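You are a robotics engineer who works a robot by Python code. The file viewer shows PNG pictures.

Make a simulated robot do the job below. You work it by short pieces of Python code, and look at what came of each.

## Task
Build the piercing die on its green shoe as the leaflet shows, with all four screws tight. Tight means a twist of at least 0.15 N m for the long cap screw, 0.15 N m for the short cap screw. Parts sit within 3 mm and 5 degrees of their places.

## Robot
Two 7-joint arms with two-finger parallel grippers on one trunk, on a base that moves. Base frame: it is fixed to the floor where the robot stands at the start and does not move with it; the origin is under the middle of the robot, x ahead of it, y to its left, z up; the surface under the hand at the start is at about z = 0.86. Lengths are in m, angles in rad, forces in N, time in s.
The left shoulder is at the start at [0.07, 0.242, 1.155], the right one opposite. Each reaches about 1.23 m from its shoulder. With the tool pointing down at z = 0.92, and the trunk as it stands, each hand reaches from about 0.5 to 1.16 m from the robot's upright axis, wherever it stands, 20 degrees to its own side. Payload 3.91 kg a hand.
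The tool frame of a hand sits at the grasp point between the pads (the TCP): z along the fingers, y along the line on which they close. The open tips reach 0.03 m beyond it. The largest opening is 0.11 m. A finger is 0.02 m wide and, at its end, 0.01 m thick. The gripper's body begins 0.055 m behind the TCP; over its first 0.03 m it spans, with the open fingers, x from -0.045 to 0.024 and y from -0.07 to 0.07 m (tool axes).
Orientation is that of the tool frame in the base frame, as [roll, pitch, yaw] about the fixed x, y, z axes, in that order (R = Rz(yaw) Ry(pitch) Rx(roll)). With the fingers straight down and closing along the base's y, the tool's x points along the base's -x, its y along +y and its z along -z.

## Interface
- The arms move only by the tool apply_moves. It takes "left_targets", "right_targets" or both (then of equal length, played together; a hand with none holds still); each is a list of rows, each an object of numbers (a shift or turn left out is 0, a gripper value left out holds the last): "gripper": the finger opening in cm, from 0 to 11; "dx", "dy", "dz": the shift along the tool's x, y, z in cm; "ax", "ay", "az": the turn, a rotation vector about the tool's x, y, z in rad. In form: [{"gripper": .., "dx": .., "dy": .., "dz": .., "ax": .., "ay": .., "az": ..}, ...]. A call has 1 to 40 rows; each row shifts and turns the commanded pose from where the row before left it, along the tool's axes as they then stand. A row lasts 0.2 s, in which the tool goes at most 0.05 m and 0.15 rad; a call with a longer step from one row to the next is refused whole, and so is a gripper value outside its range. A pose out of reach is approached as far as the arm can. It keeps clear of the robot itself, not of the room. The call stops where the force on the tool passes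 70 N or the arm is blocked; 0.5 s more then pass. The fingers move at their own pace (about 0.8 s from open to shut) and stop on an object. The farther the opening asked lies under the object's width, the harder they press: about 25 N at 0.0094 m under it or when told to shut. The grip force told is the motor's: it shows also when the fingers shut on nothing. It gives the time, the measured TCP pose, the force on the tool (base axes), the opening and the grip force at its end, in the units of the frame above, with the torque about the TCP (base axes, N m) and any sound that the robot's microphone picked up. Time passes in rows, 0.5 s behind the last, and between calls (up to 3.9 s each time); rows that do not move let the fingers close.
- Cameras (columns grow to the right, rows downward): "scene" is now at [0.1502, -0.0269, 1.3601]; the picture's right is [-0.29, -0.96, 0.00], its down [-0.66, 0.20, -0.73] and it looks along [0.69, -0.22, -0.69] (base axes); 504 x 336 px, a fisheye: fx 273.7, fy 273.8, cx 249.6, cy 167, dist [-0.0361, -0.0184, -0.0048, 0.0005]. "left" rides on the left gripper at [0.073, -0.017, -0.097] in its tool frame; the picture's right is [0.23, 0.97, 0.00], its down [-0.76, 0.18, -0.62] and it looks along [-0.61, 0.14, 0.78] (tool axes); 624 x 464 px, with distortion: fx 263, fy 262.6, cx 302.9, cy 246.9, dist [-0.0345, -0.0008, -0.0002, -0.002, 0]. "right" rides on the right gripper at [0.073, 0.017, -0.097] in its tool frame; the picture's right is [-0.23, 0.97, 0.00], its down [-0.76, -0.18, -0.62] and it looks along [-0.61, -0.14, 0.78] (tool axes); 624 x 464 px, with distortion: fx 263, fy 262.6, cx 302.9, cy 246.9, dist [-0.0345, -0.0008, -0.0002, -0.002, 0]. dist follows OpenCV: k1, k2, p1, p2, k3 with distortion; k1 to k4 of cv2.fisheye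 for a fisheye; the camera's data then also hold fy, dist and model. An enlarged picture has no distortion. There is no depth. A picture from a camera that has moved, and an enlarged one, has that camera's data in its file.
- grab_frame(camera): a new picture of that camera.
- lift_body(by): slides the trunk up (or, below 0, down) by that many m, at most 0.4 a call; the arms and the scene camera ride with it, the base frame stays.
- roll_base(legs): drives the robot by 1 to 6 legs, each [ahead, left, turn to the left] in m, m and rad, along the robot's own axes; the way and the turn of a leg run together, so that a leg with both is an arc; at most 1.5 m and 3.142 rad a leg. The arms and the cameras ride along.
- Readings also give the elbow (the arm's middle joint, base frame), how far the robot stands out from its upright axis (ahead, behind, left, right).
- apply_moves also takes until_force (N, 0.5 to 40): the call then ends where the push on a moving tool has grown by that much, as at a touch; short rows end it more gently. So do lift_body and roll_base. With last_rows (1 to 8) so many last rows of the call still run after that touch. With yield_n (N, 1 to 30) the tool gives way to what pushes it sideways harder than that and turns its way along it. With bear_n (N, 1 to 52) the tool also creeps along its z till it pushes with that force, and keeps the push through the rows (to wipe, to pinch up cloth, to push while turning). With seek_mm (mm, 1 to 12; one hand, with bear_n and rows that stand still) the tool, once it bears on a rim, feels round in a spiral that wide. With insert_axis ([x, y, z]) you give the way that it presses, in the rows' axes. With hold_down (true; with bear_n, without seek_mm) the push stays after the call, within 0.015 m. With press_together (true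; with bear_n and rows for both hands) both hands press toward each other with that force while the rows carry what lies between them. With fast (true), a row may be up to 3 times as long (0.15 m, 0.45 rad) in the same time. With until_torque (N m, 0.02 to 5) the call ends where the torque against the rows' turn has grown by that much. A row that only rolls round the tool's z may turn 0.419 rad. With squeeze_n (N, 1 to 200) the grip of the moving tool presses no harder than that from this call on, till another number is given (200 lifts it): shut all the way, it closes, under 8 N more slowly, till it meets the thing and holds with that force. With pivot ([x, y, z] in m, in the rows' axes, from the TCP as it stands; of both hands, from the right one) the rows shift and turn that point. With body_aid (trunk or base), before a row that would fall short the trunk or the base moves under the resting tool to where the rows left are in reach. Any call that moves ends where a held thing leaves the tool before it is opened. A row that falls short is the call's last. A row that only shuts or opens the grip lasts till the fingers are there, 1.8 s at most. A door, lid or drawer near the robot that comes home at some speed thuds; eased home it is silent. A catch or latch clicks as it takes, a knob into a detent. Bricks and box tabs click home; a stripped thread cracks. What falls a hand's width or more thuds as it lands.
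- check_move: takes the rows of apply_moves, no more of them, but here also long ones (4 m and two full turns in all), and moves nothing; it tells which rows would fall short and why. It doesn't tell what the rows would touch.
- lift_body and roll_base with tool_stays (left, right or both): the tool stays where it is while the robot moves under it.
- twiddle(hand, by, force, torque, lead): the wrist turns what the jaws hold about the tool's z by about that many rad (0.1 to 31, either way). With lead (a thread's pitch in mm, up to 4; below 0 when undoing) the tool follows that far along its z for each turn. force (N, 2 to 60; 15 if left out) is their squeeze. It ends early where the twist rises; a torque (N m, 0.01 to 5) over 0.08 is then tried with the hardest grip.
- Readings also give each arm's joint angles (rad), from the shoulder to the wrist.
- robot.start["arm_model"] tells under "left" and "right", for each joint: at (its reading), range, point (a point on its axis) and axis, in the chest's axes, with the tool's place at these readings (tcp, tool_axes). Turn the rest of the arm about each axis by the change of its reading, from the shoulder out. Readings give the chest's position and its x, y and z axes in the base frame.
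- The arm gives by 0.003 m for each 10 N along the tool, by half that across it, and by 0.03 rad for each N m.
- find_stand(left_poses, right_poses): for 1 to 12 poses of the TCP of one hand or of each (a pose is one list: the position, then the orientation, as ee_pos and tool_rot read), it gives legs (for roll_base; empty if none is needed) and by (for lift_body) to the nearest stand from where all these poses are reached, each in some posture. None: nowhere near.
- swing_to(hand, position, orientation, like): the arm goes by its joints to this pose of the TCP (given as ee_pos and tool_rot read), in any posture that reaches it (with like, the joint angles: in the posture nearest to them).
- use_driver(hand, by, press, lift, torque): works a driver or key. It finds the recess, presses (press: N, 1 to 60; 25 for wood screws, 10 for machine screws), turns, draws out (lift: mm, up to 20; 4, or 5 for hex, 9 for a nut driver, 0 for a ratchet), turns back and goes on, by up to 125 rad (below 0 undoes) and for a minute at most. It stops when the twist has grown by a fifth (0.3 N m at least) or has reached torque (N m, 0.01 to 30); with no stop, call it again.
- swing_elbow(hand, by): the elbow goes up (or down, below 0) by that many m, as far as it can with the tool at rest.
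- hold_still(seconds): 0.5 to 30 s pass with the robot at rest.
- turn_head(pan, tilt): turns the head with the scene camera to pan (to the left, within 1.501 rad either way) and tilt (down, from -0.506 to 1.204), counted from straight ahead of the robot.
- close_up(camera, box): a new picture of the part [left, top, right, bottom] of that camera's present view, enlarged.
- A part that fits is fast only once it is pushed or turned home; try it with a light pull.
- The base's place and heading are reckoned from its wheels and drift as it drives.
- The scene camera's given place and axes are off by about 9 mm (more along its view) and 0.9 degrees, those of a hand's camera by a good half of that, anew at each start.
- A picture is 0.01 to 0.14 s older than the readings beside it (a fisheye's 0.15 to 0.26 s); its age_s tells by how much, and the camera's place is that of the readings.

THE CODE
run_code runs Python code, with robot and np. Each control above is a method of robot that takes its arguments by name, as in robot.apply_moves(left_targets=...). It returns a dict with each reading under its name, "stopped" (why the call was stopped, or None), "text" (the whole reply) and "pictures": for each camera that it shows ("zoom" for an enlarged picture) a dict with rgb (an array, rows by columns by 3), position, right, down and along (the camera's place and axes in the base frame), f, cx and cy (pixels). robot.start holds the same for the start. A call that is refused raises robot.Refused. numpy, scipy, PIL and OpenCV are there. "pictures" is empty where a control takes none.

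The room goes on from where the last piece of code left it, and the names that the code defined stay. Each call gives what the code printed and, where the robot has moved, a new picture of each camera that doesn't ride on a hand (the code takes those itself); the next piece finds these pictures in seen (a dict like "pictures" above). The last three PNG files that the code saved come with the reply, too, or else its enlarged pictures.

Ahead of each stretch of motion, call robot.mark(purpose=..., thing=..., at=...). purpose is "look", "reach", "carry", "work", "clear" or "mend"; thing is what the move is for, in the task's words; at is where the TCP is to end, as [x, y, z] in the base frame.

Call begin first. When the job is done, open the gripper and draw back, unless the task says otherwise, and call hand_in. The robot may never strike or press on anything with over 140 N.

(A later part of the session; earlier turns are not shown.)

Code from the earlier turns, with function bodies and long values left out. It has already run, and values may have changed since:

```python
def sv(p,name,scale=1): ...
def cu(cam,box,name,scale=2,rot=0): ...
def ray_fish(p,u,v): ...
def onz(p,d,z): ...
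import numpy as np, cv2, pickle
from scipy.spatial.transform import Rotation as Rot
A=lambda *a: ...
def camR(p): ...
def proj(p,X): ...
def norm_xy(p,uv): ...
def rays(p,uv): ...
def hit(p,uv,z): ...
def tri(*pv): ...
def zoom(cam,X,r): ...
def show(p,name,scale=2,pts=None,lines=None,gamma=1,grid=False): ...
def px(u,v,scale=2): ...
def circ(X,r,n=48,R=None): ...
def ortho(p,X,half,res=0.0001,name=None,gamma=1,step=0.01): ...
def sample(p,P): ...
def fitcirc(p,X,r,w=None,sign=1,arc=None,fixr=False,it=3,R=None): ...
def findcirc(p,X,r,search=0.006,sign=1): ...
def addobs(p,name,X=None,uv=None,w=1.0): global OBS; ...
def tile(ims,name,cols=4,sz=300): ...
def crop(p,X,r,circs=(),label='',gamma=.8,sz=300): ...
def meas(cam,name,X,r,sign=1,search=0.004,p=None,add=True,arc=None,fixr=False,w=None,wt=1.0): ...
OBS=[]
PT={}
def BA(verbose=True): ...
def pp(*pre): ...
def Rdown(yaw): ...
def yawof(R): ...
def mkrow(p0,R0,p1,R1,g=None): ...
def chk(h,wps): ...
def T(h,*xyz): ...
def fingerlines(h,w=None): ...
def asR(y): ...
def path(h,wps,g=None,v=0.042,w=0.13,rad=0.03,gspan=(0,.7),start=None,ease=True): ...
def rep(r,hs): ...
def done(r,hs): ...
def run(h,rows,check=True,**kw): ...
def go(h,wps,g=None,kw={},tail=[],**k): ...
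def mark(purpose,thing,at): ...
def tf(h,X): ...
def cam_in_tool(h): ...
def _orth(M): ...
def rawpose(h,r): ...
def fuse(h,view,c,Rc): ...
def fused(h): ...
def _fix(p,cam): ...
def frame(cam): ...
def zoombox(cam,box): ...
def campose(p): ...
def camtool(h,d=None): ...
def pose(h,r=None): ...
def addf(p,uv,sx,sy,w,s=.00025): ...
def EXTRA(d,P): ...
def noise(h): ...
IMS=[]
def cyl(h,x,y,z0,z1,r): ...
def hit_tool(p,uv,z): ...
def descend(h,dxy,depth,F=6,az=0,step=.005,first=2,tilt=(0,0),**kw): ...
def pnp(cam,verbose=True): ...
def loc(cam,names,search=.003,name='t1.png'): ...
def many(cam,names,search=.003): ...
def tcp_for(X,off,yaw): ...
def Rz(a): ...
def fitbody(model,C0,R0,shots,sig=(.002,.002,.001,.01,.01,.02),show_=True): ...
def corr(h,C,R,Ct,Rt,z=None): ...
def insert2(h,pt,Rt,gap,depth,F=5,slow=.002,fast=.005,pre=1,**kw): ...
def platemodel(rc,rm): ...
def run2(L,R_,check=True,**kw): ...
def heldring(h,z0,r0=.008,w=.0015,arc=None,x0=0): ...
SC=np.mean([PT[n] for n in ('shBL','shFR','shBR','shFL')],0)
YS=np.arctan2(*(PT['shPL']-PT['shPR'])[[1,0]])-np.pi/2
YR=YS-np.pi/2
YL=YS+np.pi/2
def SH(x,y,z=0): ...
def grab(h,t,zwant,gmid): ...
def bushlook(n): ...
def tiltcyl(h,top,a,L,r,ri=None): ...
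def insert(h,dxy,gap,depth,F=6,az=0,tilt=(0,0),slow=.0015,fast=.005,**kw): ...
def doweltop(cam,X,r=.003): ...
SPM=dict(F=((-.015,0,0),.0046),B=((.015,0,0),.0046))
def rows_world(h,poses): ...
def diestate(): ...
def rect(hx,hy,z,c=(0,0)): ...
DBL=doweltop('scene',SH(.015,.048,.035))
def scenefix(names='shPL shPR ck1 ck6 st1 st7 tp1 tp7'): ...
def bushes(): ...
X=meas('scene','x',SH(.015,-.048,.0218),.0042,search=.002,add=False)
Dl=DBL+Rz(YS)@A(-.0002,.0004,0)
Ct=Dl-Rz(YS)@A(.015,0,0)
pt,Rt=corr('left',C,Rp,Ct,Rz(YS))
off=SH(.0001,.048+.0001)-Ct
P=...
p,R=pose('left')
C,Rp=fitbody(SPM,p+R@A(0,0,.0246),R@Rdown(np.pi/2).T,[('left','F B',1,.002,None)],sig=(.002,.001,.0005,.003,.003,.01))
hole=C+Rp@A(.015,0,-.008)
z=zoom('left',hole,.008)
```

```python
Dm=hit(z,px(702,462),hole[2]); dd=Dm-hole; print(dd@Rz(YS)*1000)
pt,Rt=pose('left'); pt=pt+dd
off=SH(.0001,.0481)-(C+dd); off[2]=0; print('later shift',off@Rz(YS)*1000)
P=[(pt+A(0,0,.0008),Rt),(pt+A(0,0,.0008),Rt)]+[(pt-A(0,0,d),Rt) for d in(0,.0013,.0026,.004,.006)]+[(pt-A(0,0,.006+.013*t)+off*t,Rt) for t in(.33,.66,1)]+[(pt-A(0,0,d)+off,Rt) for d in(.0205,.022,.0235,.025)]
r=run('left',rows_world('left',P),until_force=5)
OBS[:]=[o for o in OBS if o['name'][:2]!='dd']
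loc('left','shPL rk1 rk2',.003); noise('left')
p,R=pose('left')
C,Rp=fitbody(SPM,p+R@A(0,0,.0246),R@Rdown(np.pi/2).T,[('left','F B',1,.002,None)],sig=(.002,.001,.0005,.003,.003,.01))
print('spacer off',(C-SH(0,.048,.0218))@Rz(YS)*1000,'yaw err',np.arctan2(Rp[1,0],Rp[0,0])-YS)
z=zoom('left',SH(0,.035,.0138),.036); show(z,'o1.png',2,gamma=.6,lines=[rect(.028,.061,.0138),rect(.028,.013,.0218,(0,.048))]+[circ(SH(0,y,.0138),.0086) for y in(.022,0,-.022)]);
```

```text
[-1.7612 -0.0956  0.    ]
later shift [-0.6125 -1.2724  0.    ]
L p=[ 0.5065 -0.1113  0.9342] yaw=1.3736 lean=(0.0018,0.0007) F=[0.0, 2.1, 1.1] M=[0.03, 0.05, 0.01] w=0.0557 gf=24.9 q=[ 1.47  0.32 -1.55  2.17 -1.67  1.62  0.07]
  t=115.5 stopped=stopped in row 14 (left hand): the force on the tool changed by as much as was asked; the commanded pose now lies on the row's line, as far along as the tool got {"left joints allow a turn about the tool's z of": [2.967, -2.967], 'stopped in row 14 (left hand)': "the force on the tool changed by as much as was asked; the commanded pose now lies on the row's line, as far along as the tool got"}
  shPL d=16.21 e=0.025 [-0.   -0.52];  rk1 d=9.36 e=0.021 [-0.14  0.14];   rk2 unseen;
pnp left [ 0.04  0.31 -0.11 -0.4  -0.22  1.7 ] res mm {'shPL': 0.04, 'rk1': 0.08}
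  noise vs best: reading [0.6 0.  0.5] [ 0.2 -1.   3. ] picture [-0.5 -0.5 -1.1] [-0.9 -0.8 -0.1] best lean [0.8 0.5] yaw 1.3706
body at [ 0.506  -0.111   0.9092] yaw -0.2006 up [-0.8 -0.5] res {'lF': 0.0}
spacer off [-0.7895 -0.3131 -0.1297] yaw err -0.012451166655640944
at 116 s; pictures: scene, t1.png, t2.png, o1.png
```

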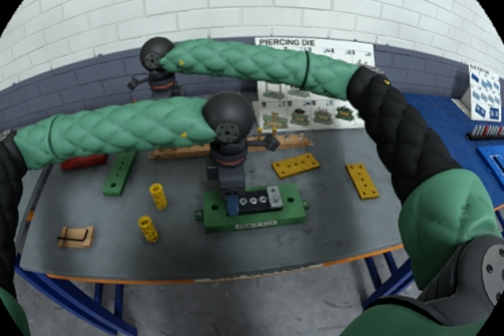

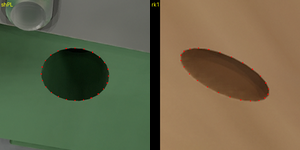

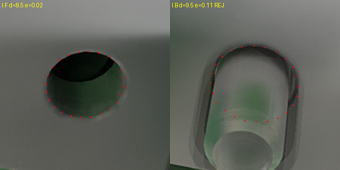

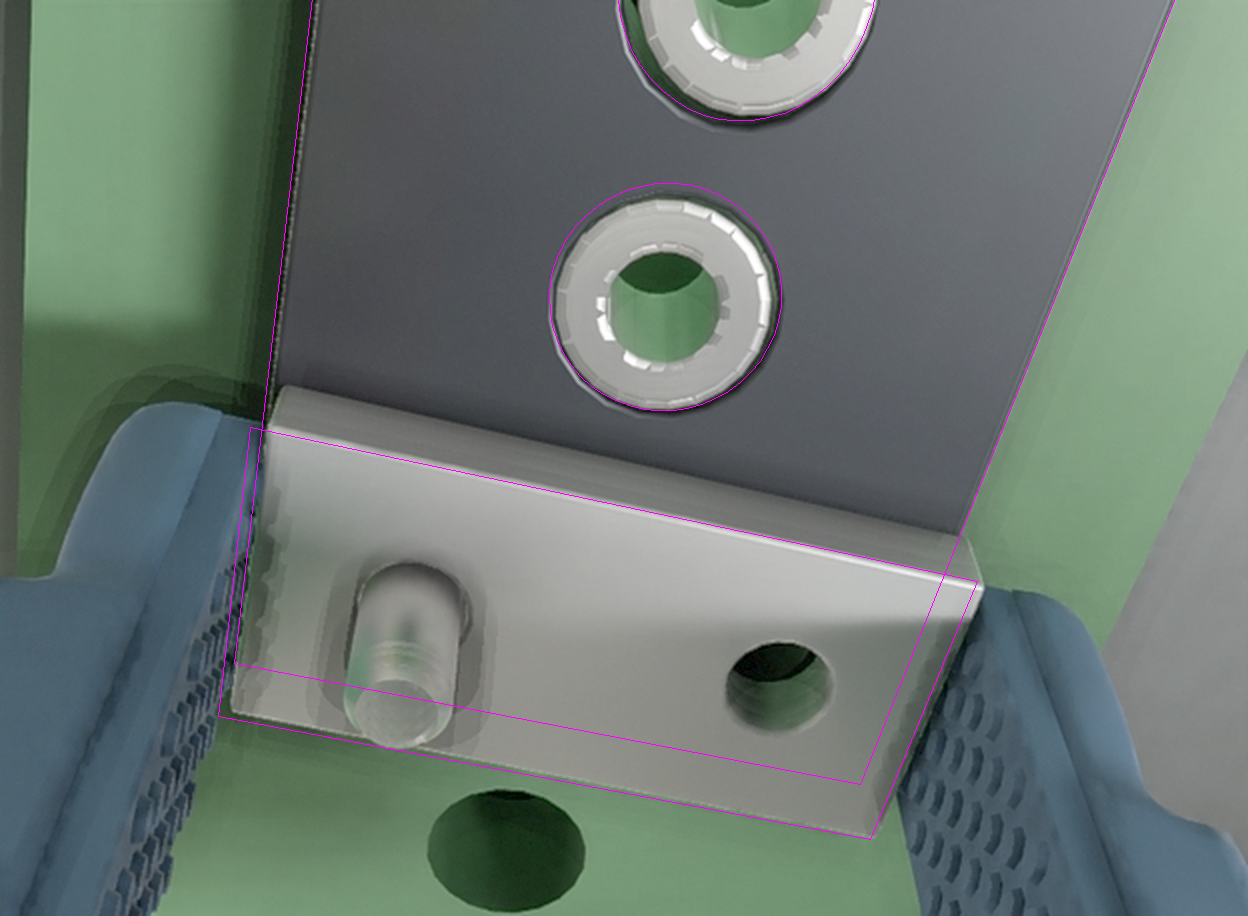

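```python
loc('right','kh1 shPL rk2',.003,None); noise('right')
X1=meas('right','po1',PT['po1'],.0062,sign=0,search=0,w=.002,add=False)
X2=meas('right','po2',PT['po2'],.0062,sign=0,search=0,w=.002,add=False)
meas('right','spr1',PT['spr1'],.0088,search=.003,add=False)
tile(IMS,'t1.png',4,300); IMS.clear()
tp=tf('right',X2); print('post in tool',tp*1000)
```

```text
kh1 REJ d=8.78 e=0.051 [-0.4   0.24];  shPL d=16.29 e=0.028 [0.81 0.15];  rk2 REJ d=9.61 e=0.063 [-0.75 -0.16];
pnp right [-0.13  0.11 -0.11 -0.35 -0.55 -0.13] res mm {'shPL': 0.03}
  noise vs best: reading [0.3 0.6 0.1] [-1.4  0.3  0.5] picture [ 0.2 -0.6 -0.6] [ 1.7 -1.5  0. ] best lean [-7.  -1.2] yaw -1.7611
right  po1      [0.7675 0.0294 0.988 ] d=11.12 e=0.173 vs PT [-0.53 -0.32  0.  ]
right  po2      [ 0.7596 -0.0107  0.988 ] d=11.93 e=0.044 vs PT [-0.82 -0.2   0.  ]
right  spr1     [0.581  0.0496 0.9189] d=17.50 e=0.034 vs PT [-1.24 -0.2   0.  ]
post in tool [  0.0155  -0.5071 -10.2364]
at 116 s; pictures: t1.png
```

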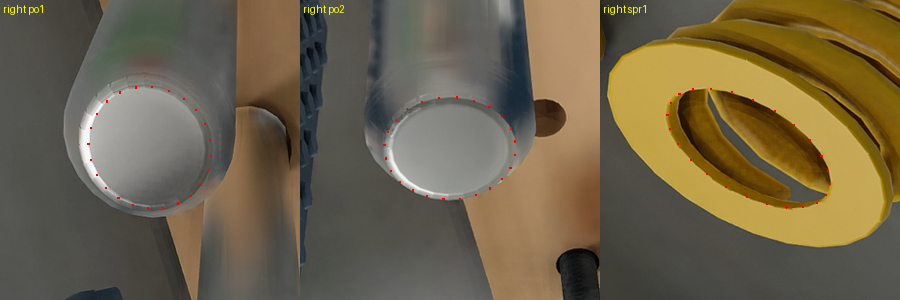

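```python
mark('reach','guide post',pose('right')[0])
r=run2([dict(dy=-.035),dict(dy=-.035),{'dz':0.},{'dz':0.}],[dict(dy=-.03,gripper=0.)])
loc('left','shPL rk1',.003,None)
p,R=pose('left')
X=meas('left','x',SH(-.015,.048,.0218),.0047,search=.002,add=False); print('   spacer FL off',((X-SH(-.015,.048,.0218))@Rz(YS)*1000).round(2)); IMS.clear()
z=zoom('left',SH(0,.035,.0138),.036); show(z,'o1.png',1.6,gamma=.6,lines=[rect(.028,.061,.0138),rect(.028,.013,.0218,(0,.048))]+[circ(SH(0,y,.0138),.0086) for y in(.022,0,-.022)]);
```

```text
L p=[ 0.5071 -0.1123  0.9347] yaw=1.3736 lean=(0.0031,0.0024) F=[0.2, 2.2, -1.6] M=[0.06, 0.01, 0.03] w=0.0557 gf=25.4 q=[ 1.47  0.32 -1.55  2.17 -1.67  1.62  0.07]
R p=[ 0.7597 -0.0106  0.9784] yaw=-1.7636 lean=(-0.0065,0.0013) F=[1.1, -0.2, 2.3] M=[-0.04, -0.08, 0.0] w=0.0158 gf=24.4 q=[ 1.45  0.5  -1.39  1.77 -1.66  1.71 -0.13]
  t=116.9 stopped=None {'left_mean force': [0.53, 1.63, -1.11], 'right_mean force': [0.95, -0.3, 1.68], "left joints allow a turn about the tool's z of": [2.967, -2.967], "right joints allow a turn about the tool's z of": [3.142, -2.793]}
  shPL d=16.27 e=0.026 [0.41 0.28];  rk1 d=9.39 e=0.020 [0.91 0.88];
pnp left [ 0.36 -0.15 -0.14  0.33  0.22  1.47] res mm {'shPL': 0.02, 'rk1': 0.07}
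left   x        [ 0.4925 -0.1082  0.9093] d=8.48 e=0.021 vs PT 
   spacer FL off [ 0.34 -0.05  0.  ]
at 117 s; pictures: scene, o1.png
```

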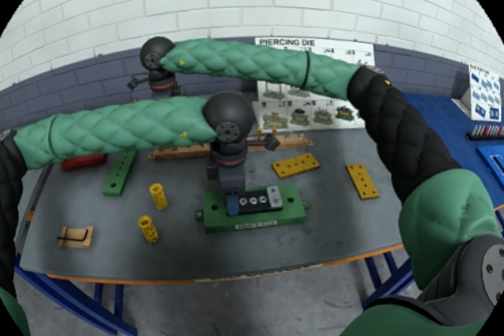

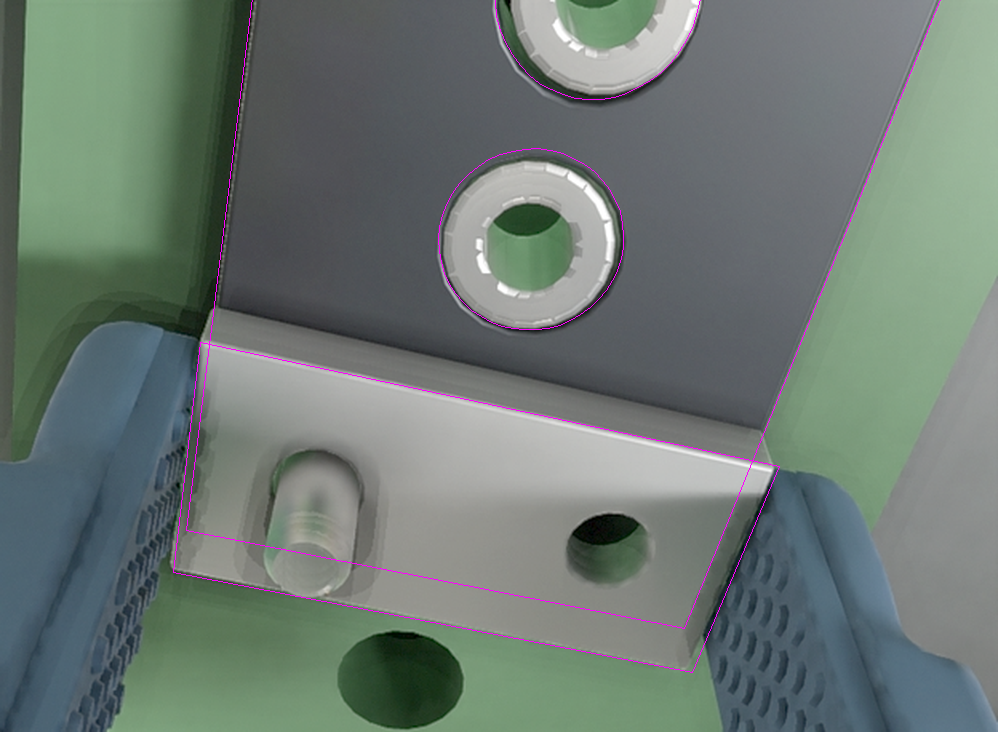

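```python
def play(h,rows):
    p,R=pose(h); out=[(p,R)]
    for r_ in rows:
        p=p+R@A(r_.get('dx',0),r_.get('dy',0),r_.get('dz',0))/100; R=R@Rot.from_rotvec([r_.get('ax',0),r_.get('ay',0),r_.get('az',0)]).as_matrix(); out.append((p,R))
    return out
def handgap(L,R_):
    n=max(len(L),len(R_)); L=L+[{}]*(n-len(L)); R_=R_+[{}]*(n-len(R_))
    S=[(A(0,0,-.08),.08),(A(.08,0,-.105),.04),(A(0,0,-.2),.07),(A(0,0,0),.05)]
    return np.round([min(np.linalg.norm(a+Ra@s-b-Rb@t)-r1-r2 for s,r1 in S for t,r2 in S) for (a,Ra),(b,Rb) in zip(play('left',L),play('right',R_))],3)
p0=pose('left')[0]; GL=PT['po1']-A(0,0,.009)
Ll=[{'gripper':7.2}]+path('left',[(p0+A(0,0,.065),None),(A(.56,.11,1.03),YL),(A(.72,.10,1.055),YL),(GL+A(0,0,.06),YL),(GL,YL)],rad=[.025,.07,.05,.025],g=3.4,gspan=(.4,1))
p1=pose('right')[0]; ptip=A(0,-.0002,-.0102+.125)
HR=tcp_for(PT['shPR']+A(0,0,.006),ptip,YR)
R1=path('right',[(p1+A(0,0,.085),None),(HR+A(0,0,.055),YR),(HR,YR)],rad=[.035,.025],v=.036)
Rr=[{'dz':0.}]*4+R1
print(handgap(Ll,Rr))
mark('carry','guide post',HR-A(0,0,.03))
r=run2(Ll,Rr)
scenefix('shPL ck1 st1 st7 tp1 tp7')
loc('right','ck6 ck7 ck5 ck4 ck1',.003); noise('right')
print('hole in tool',tf('right',PT['shPR'])*1000)
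za=zoom('right',T('right',0,0,.08),.03); show(za,'o1.png',2,gamma=.6,lines=cyl('right',0,-.0002,-.0077,.1123,.008)+[circ(PT['shPR'],.0082)])
zs=zoom('scene',T('right',0,0,.09),.05); show(zs,'o2.png',2,gamma=.7,lines=cyl('right',0,-.0002,.05,.1123,.008)+[circ(PT['shPR'],.0082)]);
```

```text
[ 0.116  0.116  0.113  0.108  0.09   0.073  0.065  0.057  0.044  0.018 -0.016 -0.017  0.028  0.071  0.115  0.155  0.191  0.208  0.204  0.203]
L p=[0.7653 0.0301 0.979 ] yaw=1.3896 lean=(-0.0006,0.0001) F=[-0.6, -0.2, -0.2] M=[-0.01, 0.0, 0.01] w=0.0337 gf=0.2 q=[ 1.47  0.54 -1.44  1.77 -1.65  1.66 -0.53]
R p=[ 0.4813 -0.2438  1.0088] yaw=-1.7536 lean=(0.0004,-0.0011) F=[0.4, -0.8, -1.5] M=[0.02, 0.03, 0.02] w=0.0158 gf=25.0 q=[ 1.41  1.14 -1.32  2.5  -1.54  1.69 -0.03]
  t=121.4 stopped=None {"left joints allow a turn about the tool's z of": [2.443, -3.491], "right joints allow a turn about the tool's z of": [2.967, -2.967]}
pnp scene [-0.12 -0.05  0.12  0.07 -0.19 -0.04] res mm {'shPL': 0.1, 'ck1': 0.2, 'st1': 0.25, 'st7': 0.31, 'tp1': 0.2, 'tp7': 0.28}
  ck6 d=8.53 e=0.015 [-0.81 -0.18];  ck7 d=8.52 e=0.014 [-0.79 -0.14];  ck5 d=8.92 e=0.015 [-0.84 -0.22];  ck4 d=8.92 e=0.017 [-0.82 -0.16];  ck1 d=8.51 e=0.018 [-0.82 -0.18];
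pnp right [ 0.37 -0.19 -0.22  0.68  0.98  0.08] res mm {'ck6': 0.0, 'ck7': 0.03, 'ck5': 0.06, 'ck4': 0.01, 'ck1': 0.02}
  noise vs best: reading [-0.6  0.9 -0.2] [-2.1  1.9 -0.9] picture [-0.5 -1.   0.1] [ 1.5  0.1 -0.2] best lean [2.3 1. ] yaw -1.7527
hole in tool [  0.9631  -0.7415 121.5279]
at 121 s; pictures: scene, t1.png, o1.png, o2.png
```

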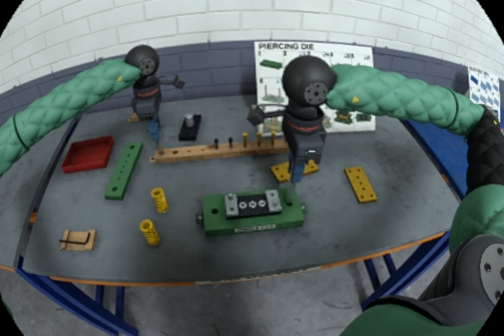

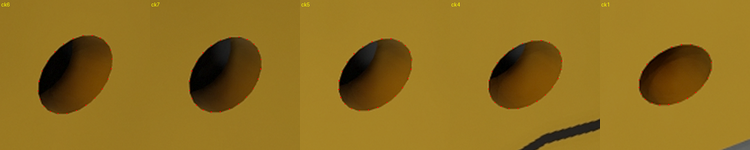

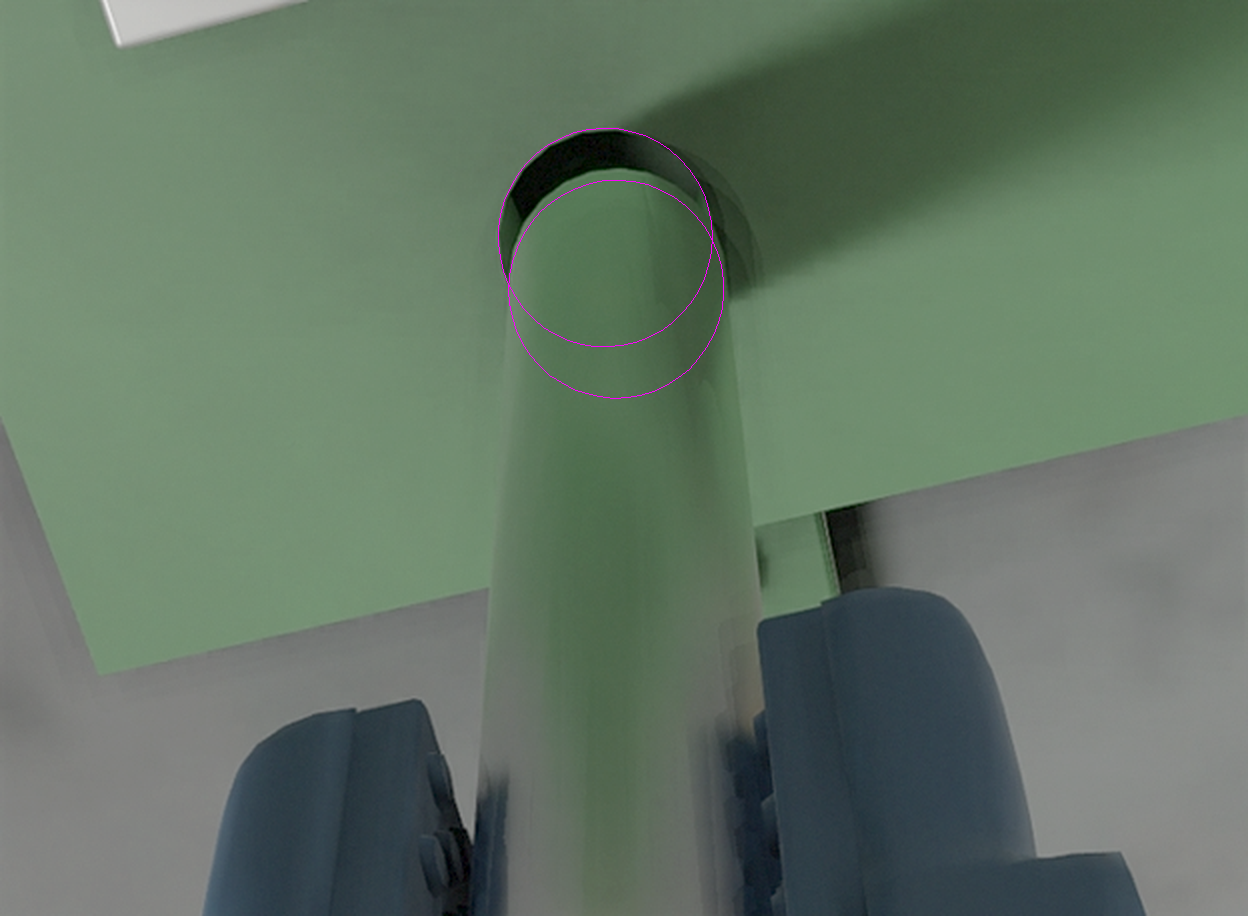

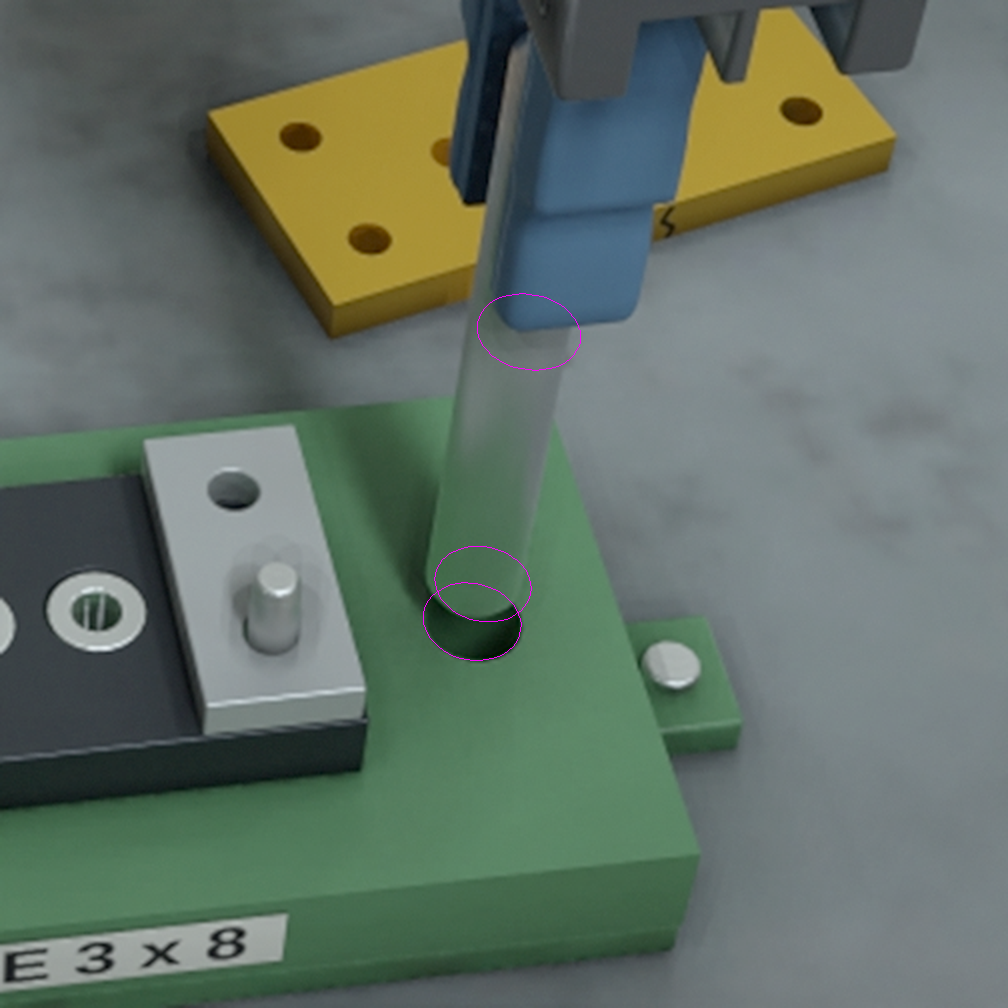

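```python
r=insert('right',(-.0001,-.00065),.0067,.030,F=7,slow=.002)
loc('right','ck6 ck7 ck4',.003,None)
print('hole in tool',tf('right',PT['shPR'])*1000)
za=zoom('right',T('right',0,0,.07),.03); show(za,'o1.png',1.2,gamma=.6,lines=[circ(PT['shPR'],.0082)]);
```

```text
R p=[ 0.4817 -0.2423  0.9831] yaw=-1.7556 lean=(-0.0019,-0.0017) F=[-0.4, -0.7, -1.3] M=[-0.09, 0.07, 0.0] w=0.0158 gf=24.8 q=[ 1.36  1.13 -1.34  2.5  -1.6   1.67 -0.04]
  t=124.5 stopped=stopped in row 13 (right hand): the force on the tool changed by as much as was asked; the commanded pose now lies on the row's line, as far along as the tool got {"right joints allow a turn about the tool's z of": [2.967, -2.967], 'stopped in row 13 (right hand)': "the force on the tool changed by as much as was asked; the commanded pose now lies on the row's line, as far along as the tool got"}
  ck6 d=8.56 e=0.014 [0.27 0.26];  ck7 d=8.55 e=0.014 [0.14 0.26];  ck4 d=8.94 e=0.017 [0.14 0.14];
pnp right [ 0.05  0.09  0.27 -0.36 -0.12 -0.11] res mm {'ck6': 0.08, 'ck7': 0.03, 'ck4': 0.07}
hole in tool [-0.0798 -0.2247 95.5288]
at 124 s; pictures: scene, o1.png
```

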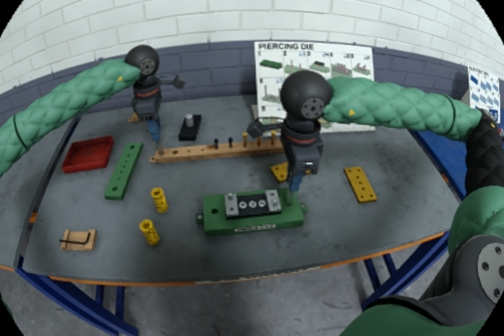

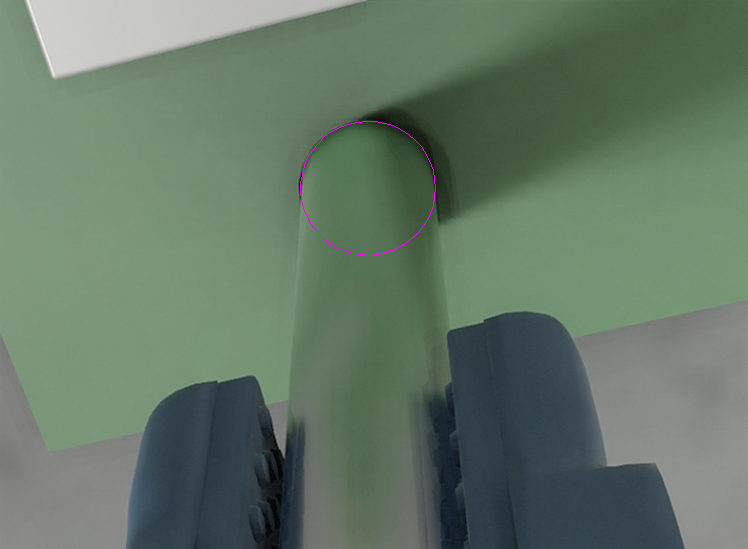

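```python
loc('left','rk1 rk2 kh1 tp4 tp6 tp2',.003); noise('left')
X2=meas('left','po1',PT['po1'],.006,sign=0,search=0,w=.003,add=False); X2=meas('left','po1',X2,.006,sign=0,search=0,w=.0006,add=False)
tile(IMS,'t2.png',4,300); IMS.clear()
tp=tf('left',X2); print('post in tool',tp*1000)
pp('st'); show(frame('left'),'o1.png',1.5);
```

```text
rk1 d=9.35 e=0.012 [-0.93  1.03];   rk2 unseen;  kh1 REJ d=8.80 e=0.031 [-0.74  1.14];  tp4 d=8.68 e=0.029 [-0.75  0.43];  tp6 d=8.63 e=0.031 [-0.88  0.54];  tp2 REJ d=9.09 e=0.262 [-2.78 -2.49];
pnp left [-0.68 -0.37 -0.97  0.53 -0.43 -1.14] res mm {'rk1': 0.07, 'tp4': 0.09, 'tp6': 0.02}
  noise vs best: reading [-1.   1.2 -0.4] [1.7 1.5 0.4] picture [-0.5  0.6 -0.6] [-0.7  0.6 -1.7] best lean [ 0.9 -1.6] yaw 1.3892
left   po1      [0.768  0.0302 0.988 ] d=11.96 e=0.030 vs PT [-0.    0.54  0.  ]
left   po1      [0.768  0.0302 0.988 ] d=11.94 e=0.027 vs PT [0.01 0.53 0.  ]
post in tool [-1.5109 -1.1918 -8.9562]
st1     [ 0.5353 -0.4952  0.8691] [0.32 0.35 0.46]
st2     [ 0.5415 -0.4658  0.8691] [0.31 0.34 0.46]
st3     [ 0.5129 -0.4751  0.8691] [0.33 0.36 0.46]
st4     [ 0.4914 -0.4706  0.8691] [0.34 0.37 0.46]
st5     [ 0.4699 -0.4661  0.8691] [0.41 0.47 0.46]
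st6     [ 0.4413 -0.4753  0.8691] [0.38 0.4  0.46]
st7     [ 0.4476 -0.446   0.8691] [0.33 0.37 0.46]
at 124 s; pictures: t1.png, t2.png, o1.png
```

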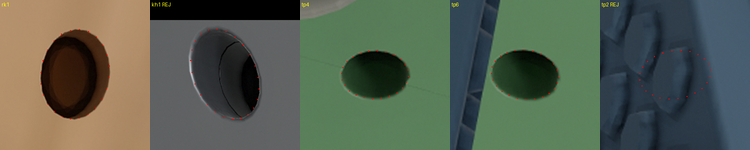

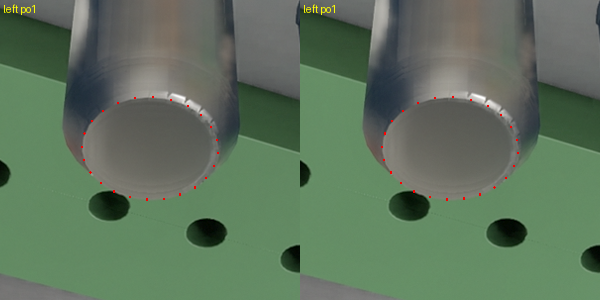

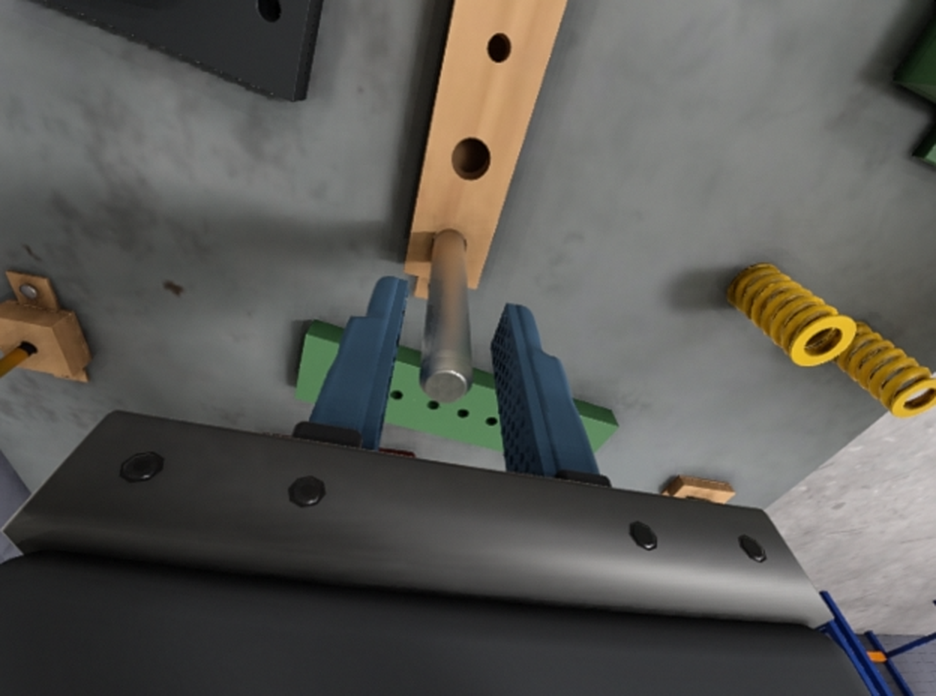

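```python
STC=np.mean([PT[n] for n in('st1','st2','st6','st7')],0); d=(PT['st1']+PT['st2']-PT['st6']-PT['st7']); yst=np.arctan2(d[1],d[0]); print(STC,yst)
p1=pose('right')[0]; GR=A(STC[0],STC[1],.893)
Rr=[{'gripper':3.6}]+path('right',[(p1+A(0,0,.06),None),(p1+A(0,-.07,.06),YR+.25),(GR+A(0,0,.08),yst),(GR,yst)],rad=[.02,.04,.035],g=7.6,gspan=(.4,1))
Ll,st=grab('left',tp,tp[2],2.4); p0=st[0]
ptipL=A(0,.0002,tp[2]+.125); HL=tcp_for(PT['shPL']+A(0,0,.005),ptipL,YL)
Ll+=path('left',[(p0+A(0,0,.085),None),(HL+A(0,0,.055),YL),(HL,YL)],rad=[.035,.025],v=.036,start=st)
gp=handgap(Ll,Rr); print(gp); assert gp.min()>.01
mark('carry','guide post',HL-A(0,0,.025))
r=run2(Ll,Rr)
scenefix('ck1 ck6 tp1 tp7 shPL')
bushes(); IMS.clear()
loc('left','ddB1 ddB2 ddB3 rk1 rk2',.003); noise('left')
print('hole in tool',tf('left',PT['shPL'])*1000)
za=zoom('left',T('left',0,0,.09),.03); show(za,'o1.png',2,gamma=.6,lines=cyl('left',0,.0002,tp[2]+.0025,ptipL[2]-.0025,.008)+[circ(PT['shPL'],.0082)])
zs=zoom('scene',T('left',0,0,.09),.05); show(zs,'o2.png',2,gamma=.7,lines=cyl('left',0,.0002,.05,ptipL[2]-.0025,.008)+[circ(PT['shPL'],.0082)]);
```

```text
[ 0.4914 -0.4706  0.8691] -0.20830415345956474
[0.2   0.202 0.203 0.213 0.234 0.256 0.259 0.244 0.229 0.215 0.205 0.197 0.191 0.188 0.193 0.199 0.21  0.21  0.21 ]
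L p=[ 0.5147 -0.0726  1.0072] yaw=1.3806 lean=(0.0004,0.0050) F=[0.6, 0.1, -2.2] M=[-0.01, 0.01, 0.04] w=0.0155 gf=24.7 q=[ 1.49  0.41 -1.45  2.21 -1.58  1.69  0.03]
R p=[ 0.4903 -0.4713  0.8921] yaw=-0.2136 lean=(0.0050,-0.0007) F=[-0.3, 0.2, 0.3] M=[0.0, 0.0, -0.01] w=0.0755 gf=0.1 q=[ 1.12  1.57 -1.34  2.33 -1.74  1.4  -2.15]
  t=129.0 stopped=None {"left joints allow a turn about the tool's z of": [2.967, -2.967], "right joints allow a turn about the tool's z of": [5.061, -0.698]}
pnp scene [ 0.01  0.   -0.01  0.01  0.03  0.02] res mm {'ck1': 0.06, 'ck6': 0.02, 'tp1': 0.04, 'tp7': 0.11, 'shPL': 0.11}
scene  ddB1     [ 0.5023 -0.1363  0.9013] d=16.07 e=0.071 vs PT [-0.06 -0.09  0.  ]
   [ 0.3  22.15 13.8 ]
scene  ddB2     [ 0.4974 -0.1583  0.9013] d=16.09 e=0.062 vs PT [-0.01 -0.08  0.  ]
   [-0.42 -0.39 13.8 ]
scene  ddB3     [ 0.4934 -0.1797  0.9013] d=16.09 e=0.061 vs PT [-0.01 -0.08  0.  ]
   [ -0.37 -22.13  13.8 ]
  ddB1 d=8.50 e=0.008 [0.53 0.76];  ddB2 d=8.51 e=0.010 [0.47 0.83];   ddB3 unseen;  rk1 d=9.36 e=0.022 [0.4  0.56];  rk2 d=9.39 e=0.014 [0.38 0.51];
pnp left [ 0.43 -0.28 -0.57  0.84  0.79 -0.39] res mm {'ddB1': 0.04, 'ddB2': 0.04, 'rk1': 0.04, 'rk2': 0.05}
  noise vs best: reading [ 0.6  0.7 -0. ] [ 2.3 -0.3  0.3] picture [ 0.4  0.5 -0.5] [-0.6 -0.3 -1.9] best lean [0.  2.7] yaw 1.3803
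hole in tool [ -0.4661   0.0187 119.7535]
at 129 s; pictures: scene, t1.png, o1.png, o2.png
```

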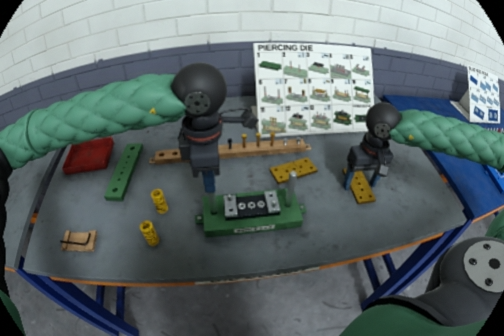

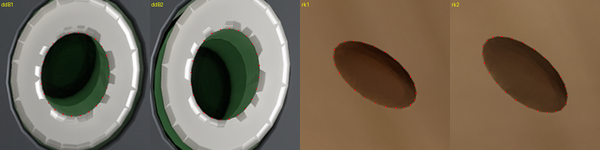

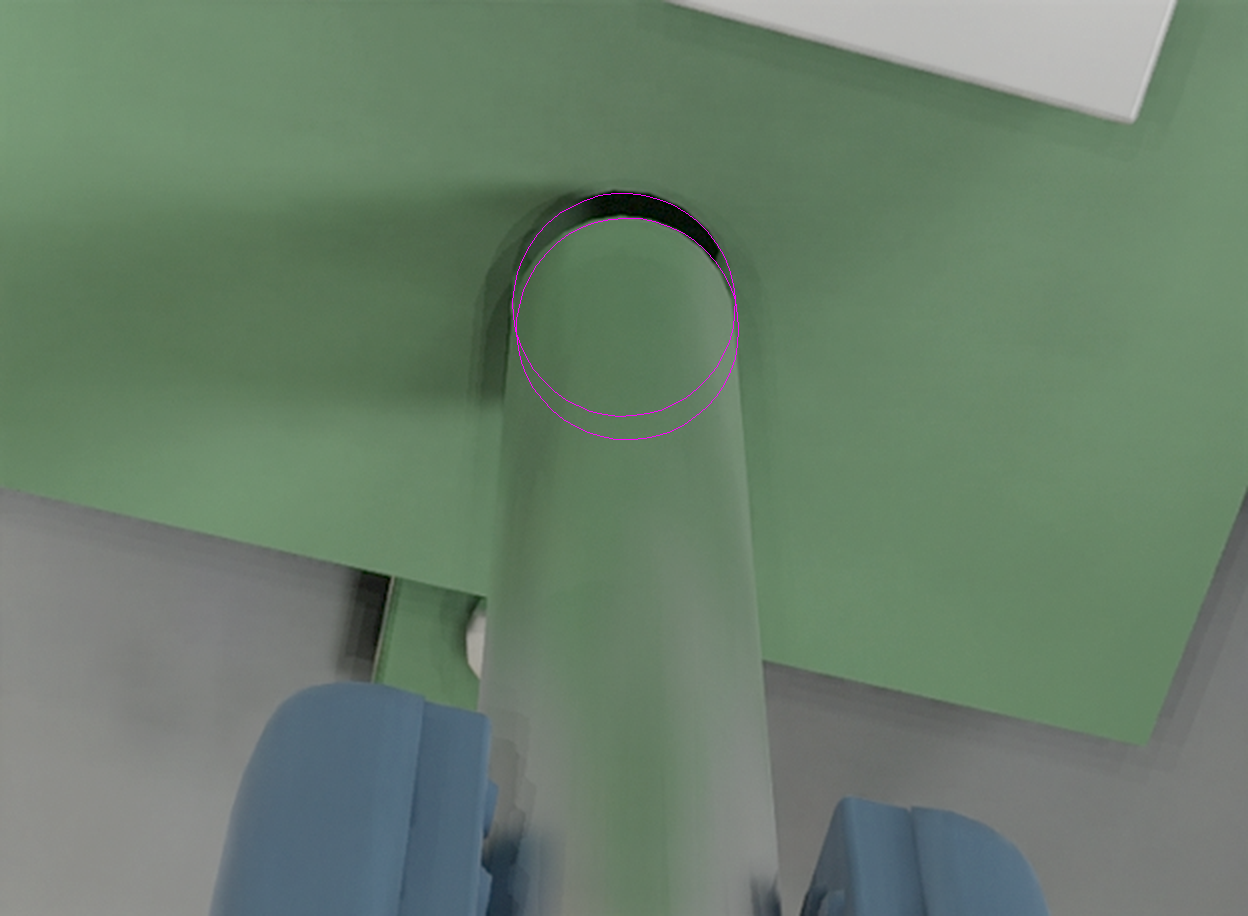

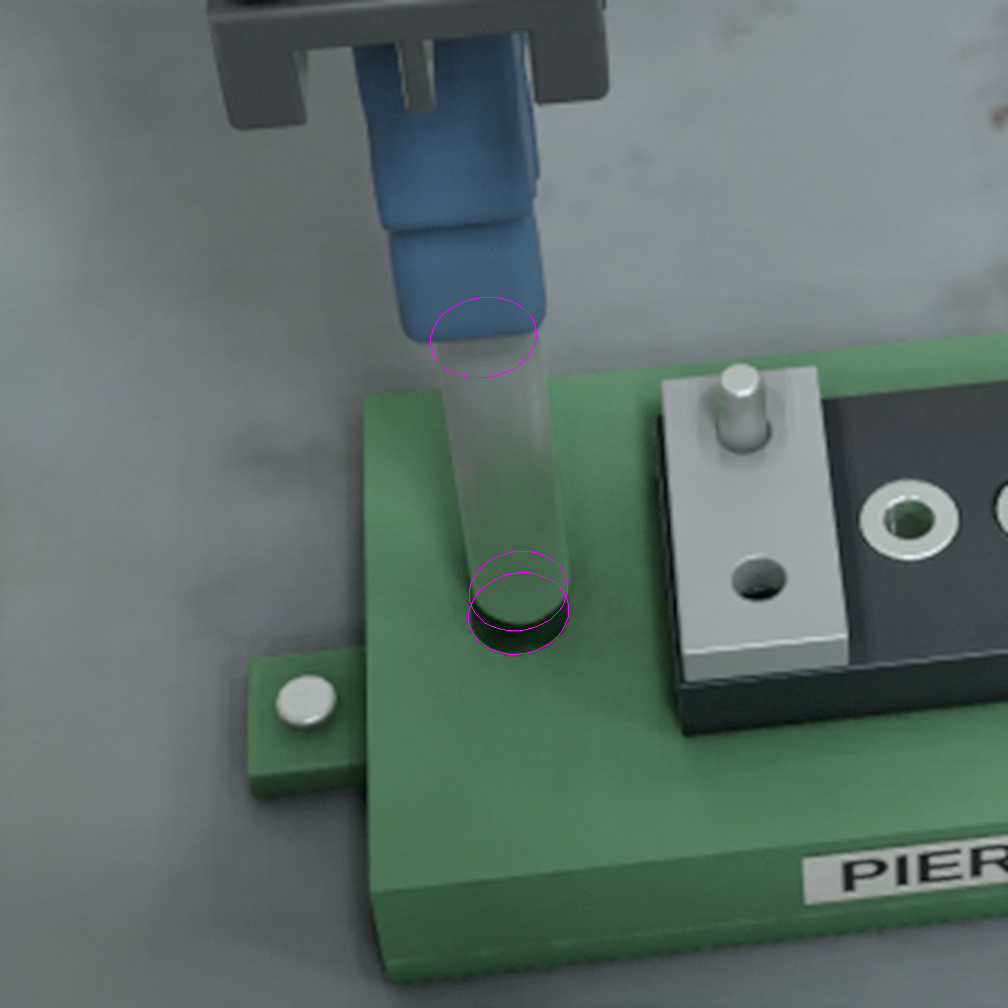

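```python
r=insert('left',(-.00045,-.0001),.0037,.026,F=7,slow=.002)
loc('left','ddB1 rk1 rk2',.003,None)
print('hole in tool',tf('left',PT['shPL'])*1000, 'tip',ptipL*1000)
za=zoom('left',T('left',0,0,.07),.03); show(za,'o1.png',1.,gamma=.6,lines=[circ(PT['shPL'],.0082)])
scenefix('ck1 ck6 tp1 tp7')
for n in('spr1','spr2'):
    X=meas('scene',n,PT[n],.0088,search=.003,add=False); meas('scene',n,X,.0155,sign=-1,search=0,w=.002,add=False,arc=(-80,80))
tile(IMS,'t1.png',4,300); IMS.clear()
```

```text
L p=[ 0.514  -0.0711  0.9821] yaw=1.3806 lean=(-0.0000,0.0031) F=[-0.5, -0.4, -2.2] M=[-0.07, -0.01, -0.01] w=0.0155 gf=24.7 q=[ 1.46  0.41 -1.48  2.21 -1.63  1.67  0.03]
  t=131.8 stopped=stopped in row 10 (left hand): the force on the tool changed by as much as was asked; the commanded pose now lies on the row's line, as far along as the tool got {"left joints allow a turn about the tool's z of": [2.967, -2.967], 'stopped in row 10 (left hand)': "the force on the tool changed by as much as was asked; the commanded pose now lies on the row's line, as far along as the tool got"}
  ddB1 d=8.46 e=0.009 [0.44 0.71];  rk1 d=9.34 e=0.017 [-0.52  0.42];  rk2 d=9.36 e=0.017 [-0.46  0.49];
pnp left [ 0.48 -0.1  -0.84  0.58 -0.38 -0.33] res mm {'ddB1': 0.04, 'rk1': 0.06, 'rk2': 0.04}
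hole in tool [ 0.7612 -0.0594 94.5858] tip [  0.       0.2    116.0438]
pnp scene [-0.    0.02  0.01 -0.03  0.    0.01] res mm {'ck1': 0.05, 'ck6': 0.05, 'tp1': 0.04, 'tp7': 0.04}
scene  spr1     [0.5823 0.0498 0.9189] d=17.36 e=0.096 vs PT [0.07 0.06 0.  ]
scene  spr1     [0.5824 0.0498 0.9189] d=29.86 e=0.052 vs PT [0.15 0.03 0.  ]
scene  spr2     [0.4946 0.0835 0.9189] d=16.52 e=0.186 vs PT [-0.36 -0.15  0.  ]
scene  spr2     [0.495  0.0838 0.9189] d=29.95 e=0.064 vs PT [0.07 0.12 0.  ]
at 132 s; pictures: scene, o1.png, t1.png
```

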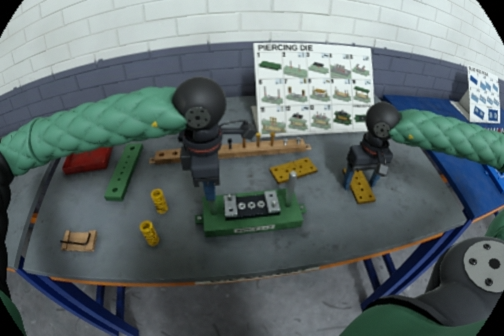

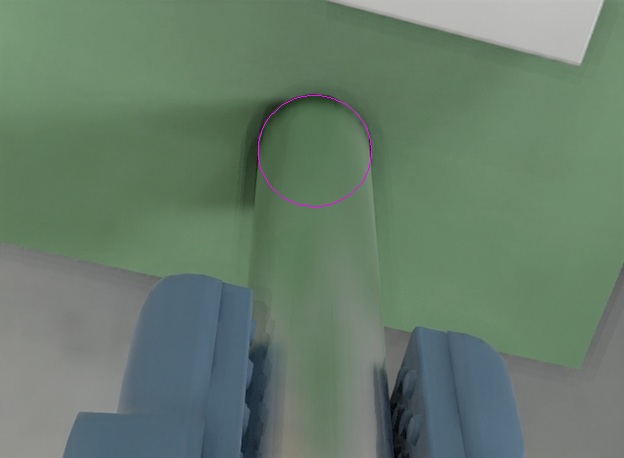

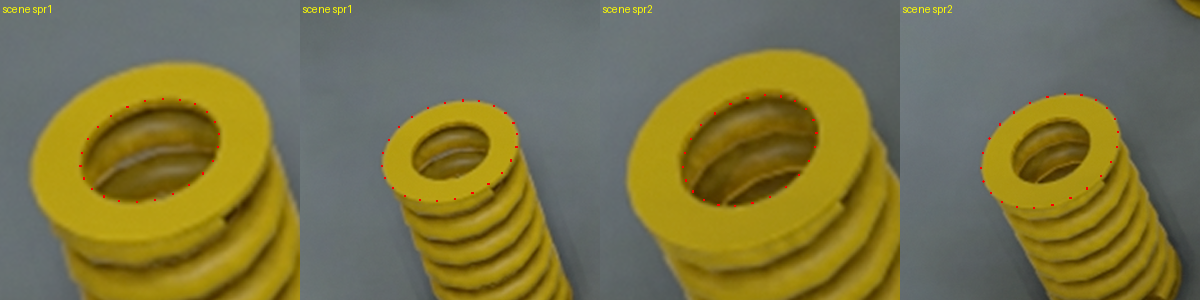

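```python
OBS[:]=[o for o in OBS if o['name'][:2]!='dd']
p0=pose('left')[0]; G=PT['spr1']+A(0,0,.008)
mark('clear','guide post',p0+A(0,0.03,.05))
rows=[{'gripper':3.6}]+path('left',[(p0+A(0,0,.05),None),(A(G[0],G[1],1.02),YL),(G,YL)],rad=[.022,.04],g=4.8,gspan=(.3,1))
mark('reach','spring',G)
r=run('left',rows)
loc('left','rk1 rk2 tp1 tp2',.003,None); noise('left')
def springtop(h,X,w=.003):
    X=meas(h,'spr',X,.015,sign=-1,search=0,w=w,add=False); return X
X=springtop('left',PT['spr1']); ts=tf('left',X); print('spring in tool',ts*1000)
scenefix('ck1 ck6 tp7 rk1 rk2')
def posttop(cam,X,sr=.005):
    p=zoom(cam,X,.02); X1=findcirc(p,X,.006,sr,-1); X2,r2,e=fitcirc(p,X1,.006,sign=-1 if cam=='scene' else 0,w=.001)
    IMS.append(crop(p,X2,.012,[circ(X2,r2,24)],cam)); print(cam,'post top',((X2-SC)@Rz(YS)*1000).round(2),'d=%.2f e=%.3f'%(r2*2e3,e)); return X2
TL=posttop('scene',SH(0,.087,.105)); TR=posttop('scene',SH(0,-.087,.105))
tile(IMS,'t1.png',4,300); IMS.clear()
zs=zoom('scene',SH(0,0,.05),.13); show(zs,'o1.png',2,lines=[circ(SH(0,y,z),.008) for y in(.087,-.087) for z in(0,.102)]);
```

```text
L p=[0.5819 0.0496 0.9271] yaw=1.3806 lean=(-0.0020,0.0034) F=[0.8, -0.2, -0.1] M=[0.0, -0.03, -0.01] w=0.0476 gf=0.0 q=[ 1.38  0.67 -1.49  2.19 -1.73  1.63 -0.25]
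  t=134.2 stopped=None {"left joints allow a turn about the tool's z of": [2.618, -3.316]}
   rk1 unseen;   rk2 unseen;  tp1 REJ d=15.02 e=0.714 [-5.97  7.11];  tp2 REJ d=8.29 e=0.324 [-2.28  0.54];
no obs
  noise vs best: reading [-0.5  0.   0.7] [ 0.5 -0.4  0.9] picture [ 0.5 -0.1 -0.8] [-0.5  0.4 -0.9] best lean [-2.4  2.9] yaw 1.3797
left   spr      [0.5828 0.0485 0.9189] d=28.94 e=0.243 vs PT 
spring in tool [ 0.9485 -0.5688  7.445 ]
pnp scene [ 0.03 -0.    0.    0.01  0.05  0.  ] res mm {'ck1': 0.03, 'ck6': 0.03, 'rk1': 0.12, 'rk2': 0.07}
scene post top [ -0.27  86.93 105.  ] d=12.16 e=0.084
scene post top [ -0.34 -86.94 105.  ] d=12.15 e=0.078
at 134 s; pictures: scene, t1.png, o1.png
```

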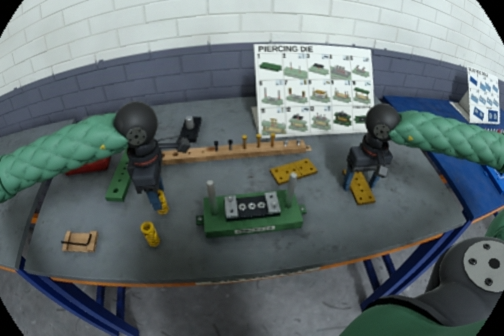

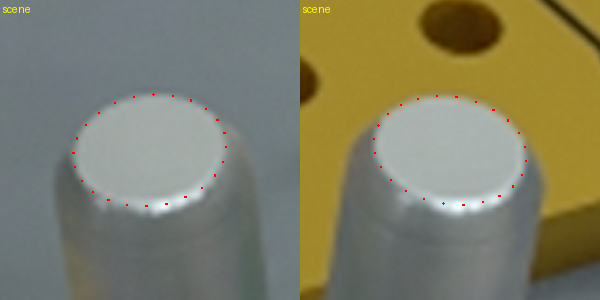

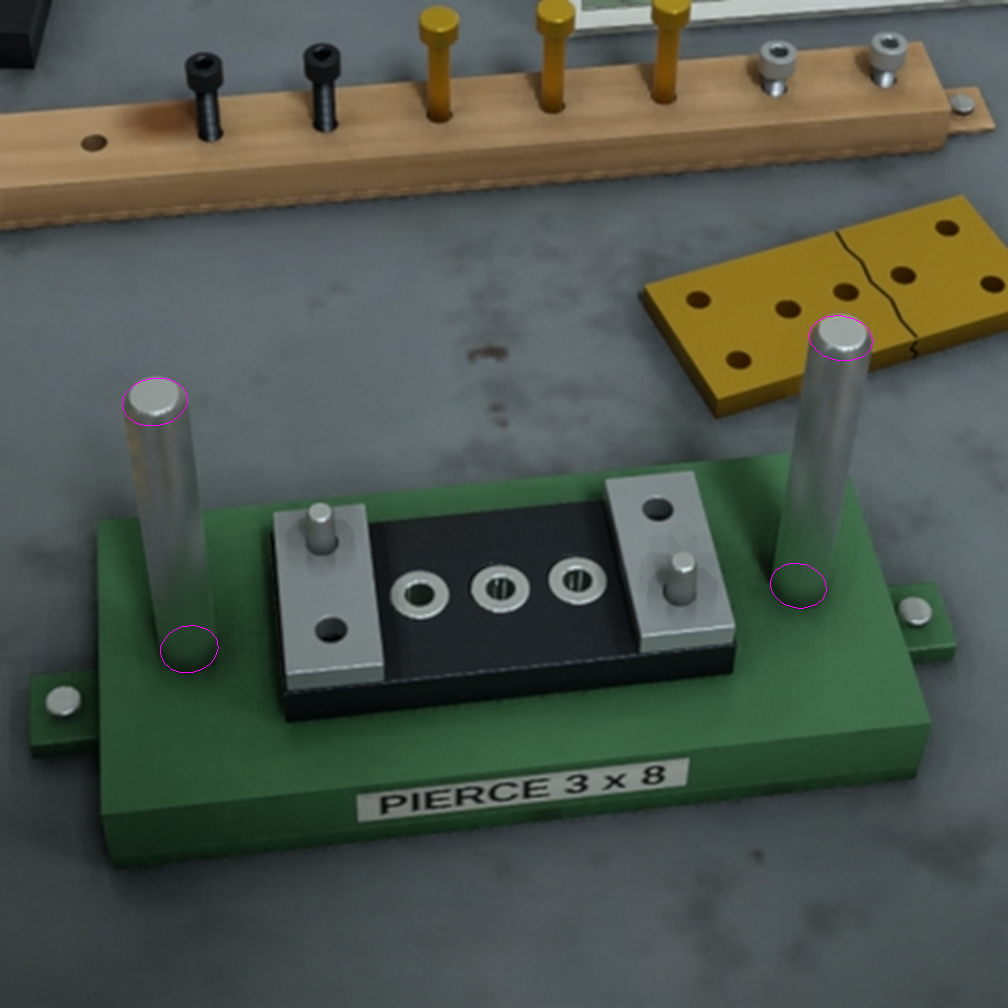

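```python
X=meas('left','spr',PT['spr1'],.0087,sign=1,search=.003,add=False); ts=tf('left',X); print(ts*1000); IMS.clear()
z=zoom('left',PT['spr1']-A(0,0,.02),.04); show(z,'o1.png',1.6,lines=[circ(X,.0087),circ(X,.015),circ(X-A(0,0,.06),.015)]);
```

```text
left   spr      [0.5827 0.0492 0.9189] d=16.32 e=0.106 vs PT 
[ 0.2927 -0.3578  7.4472]
at 134 s; pictures: o1.png
```

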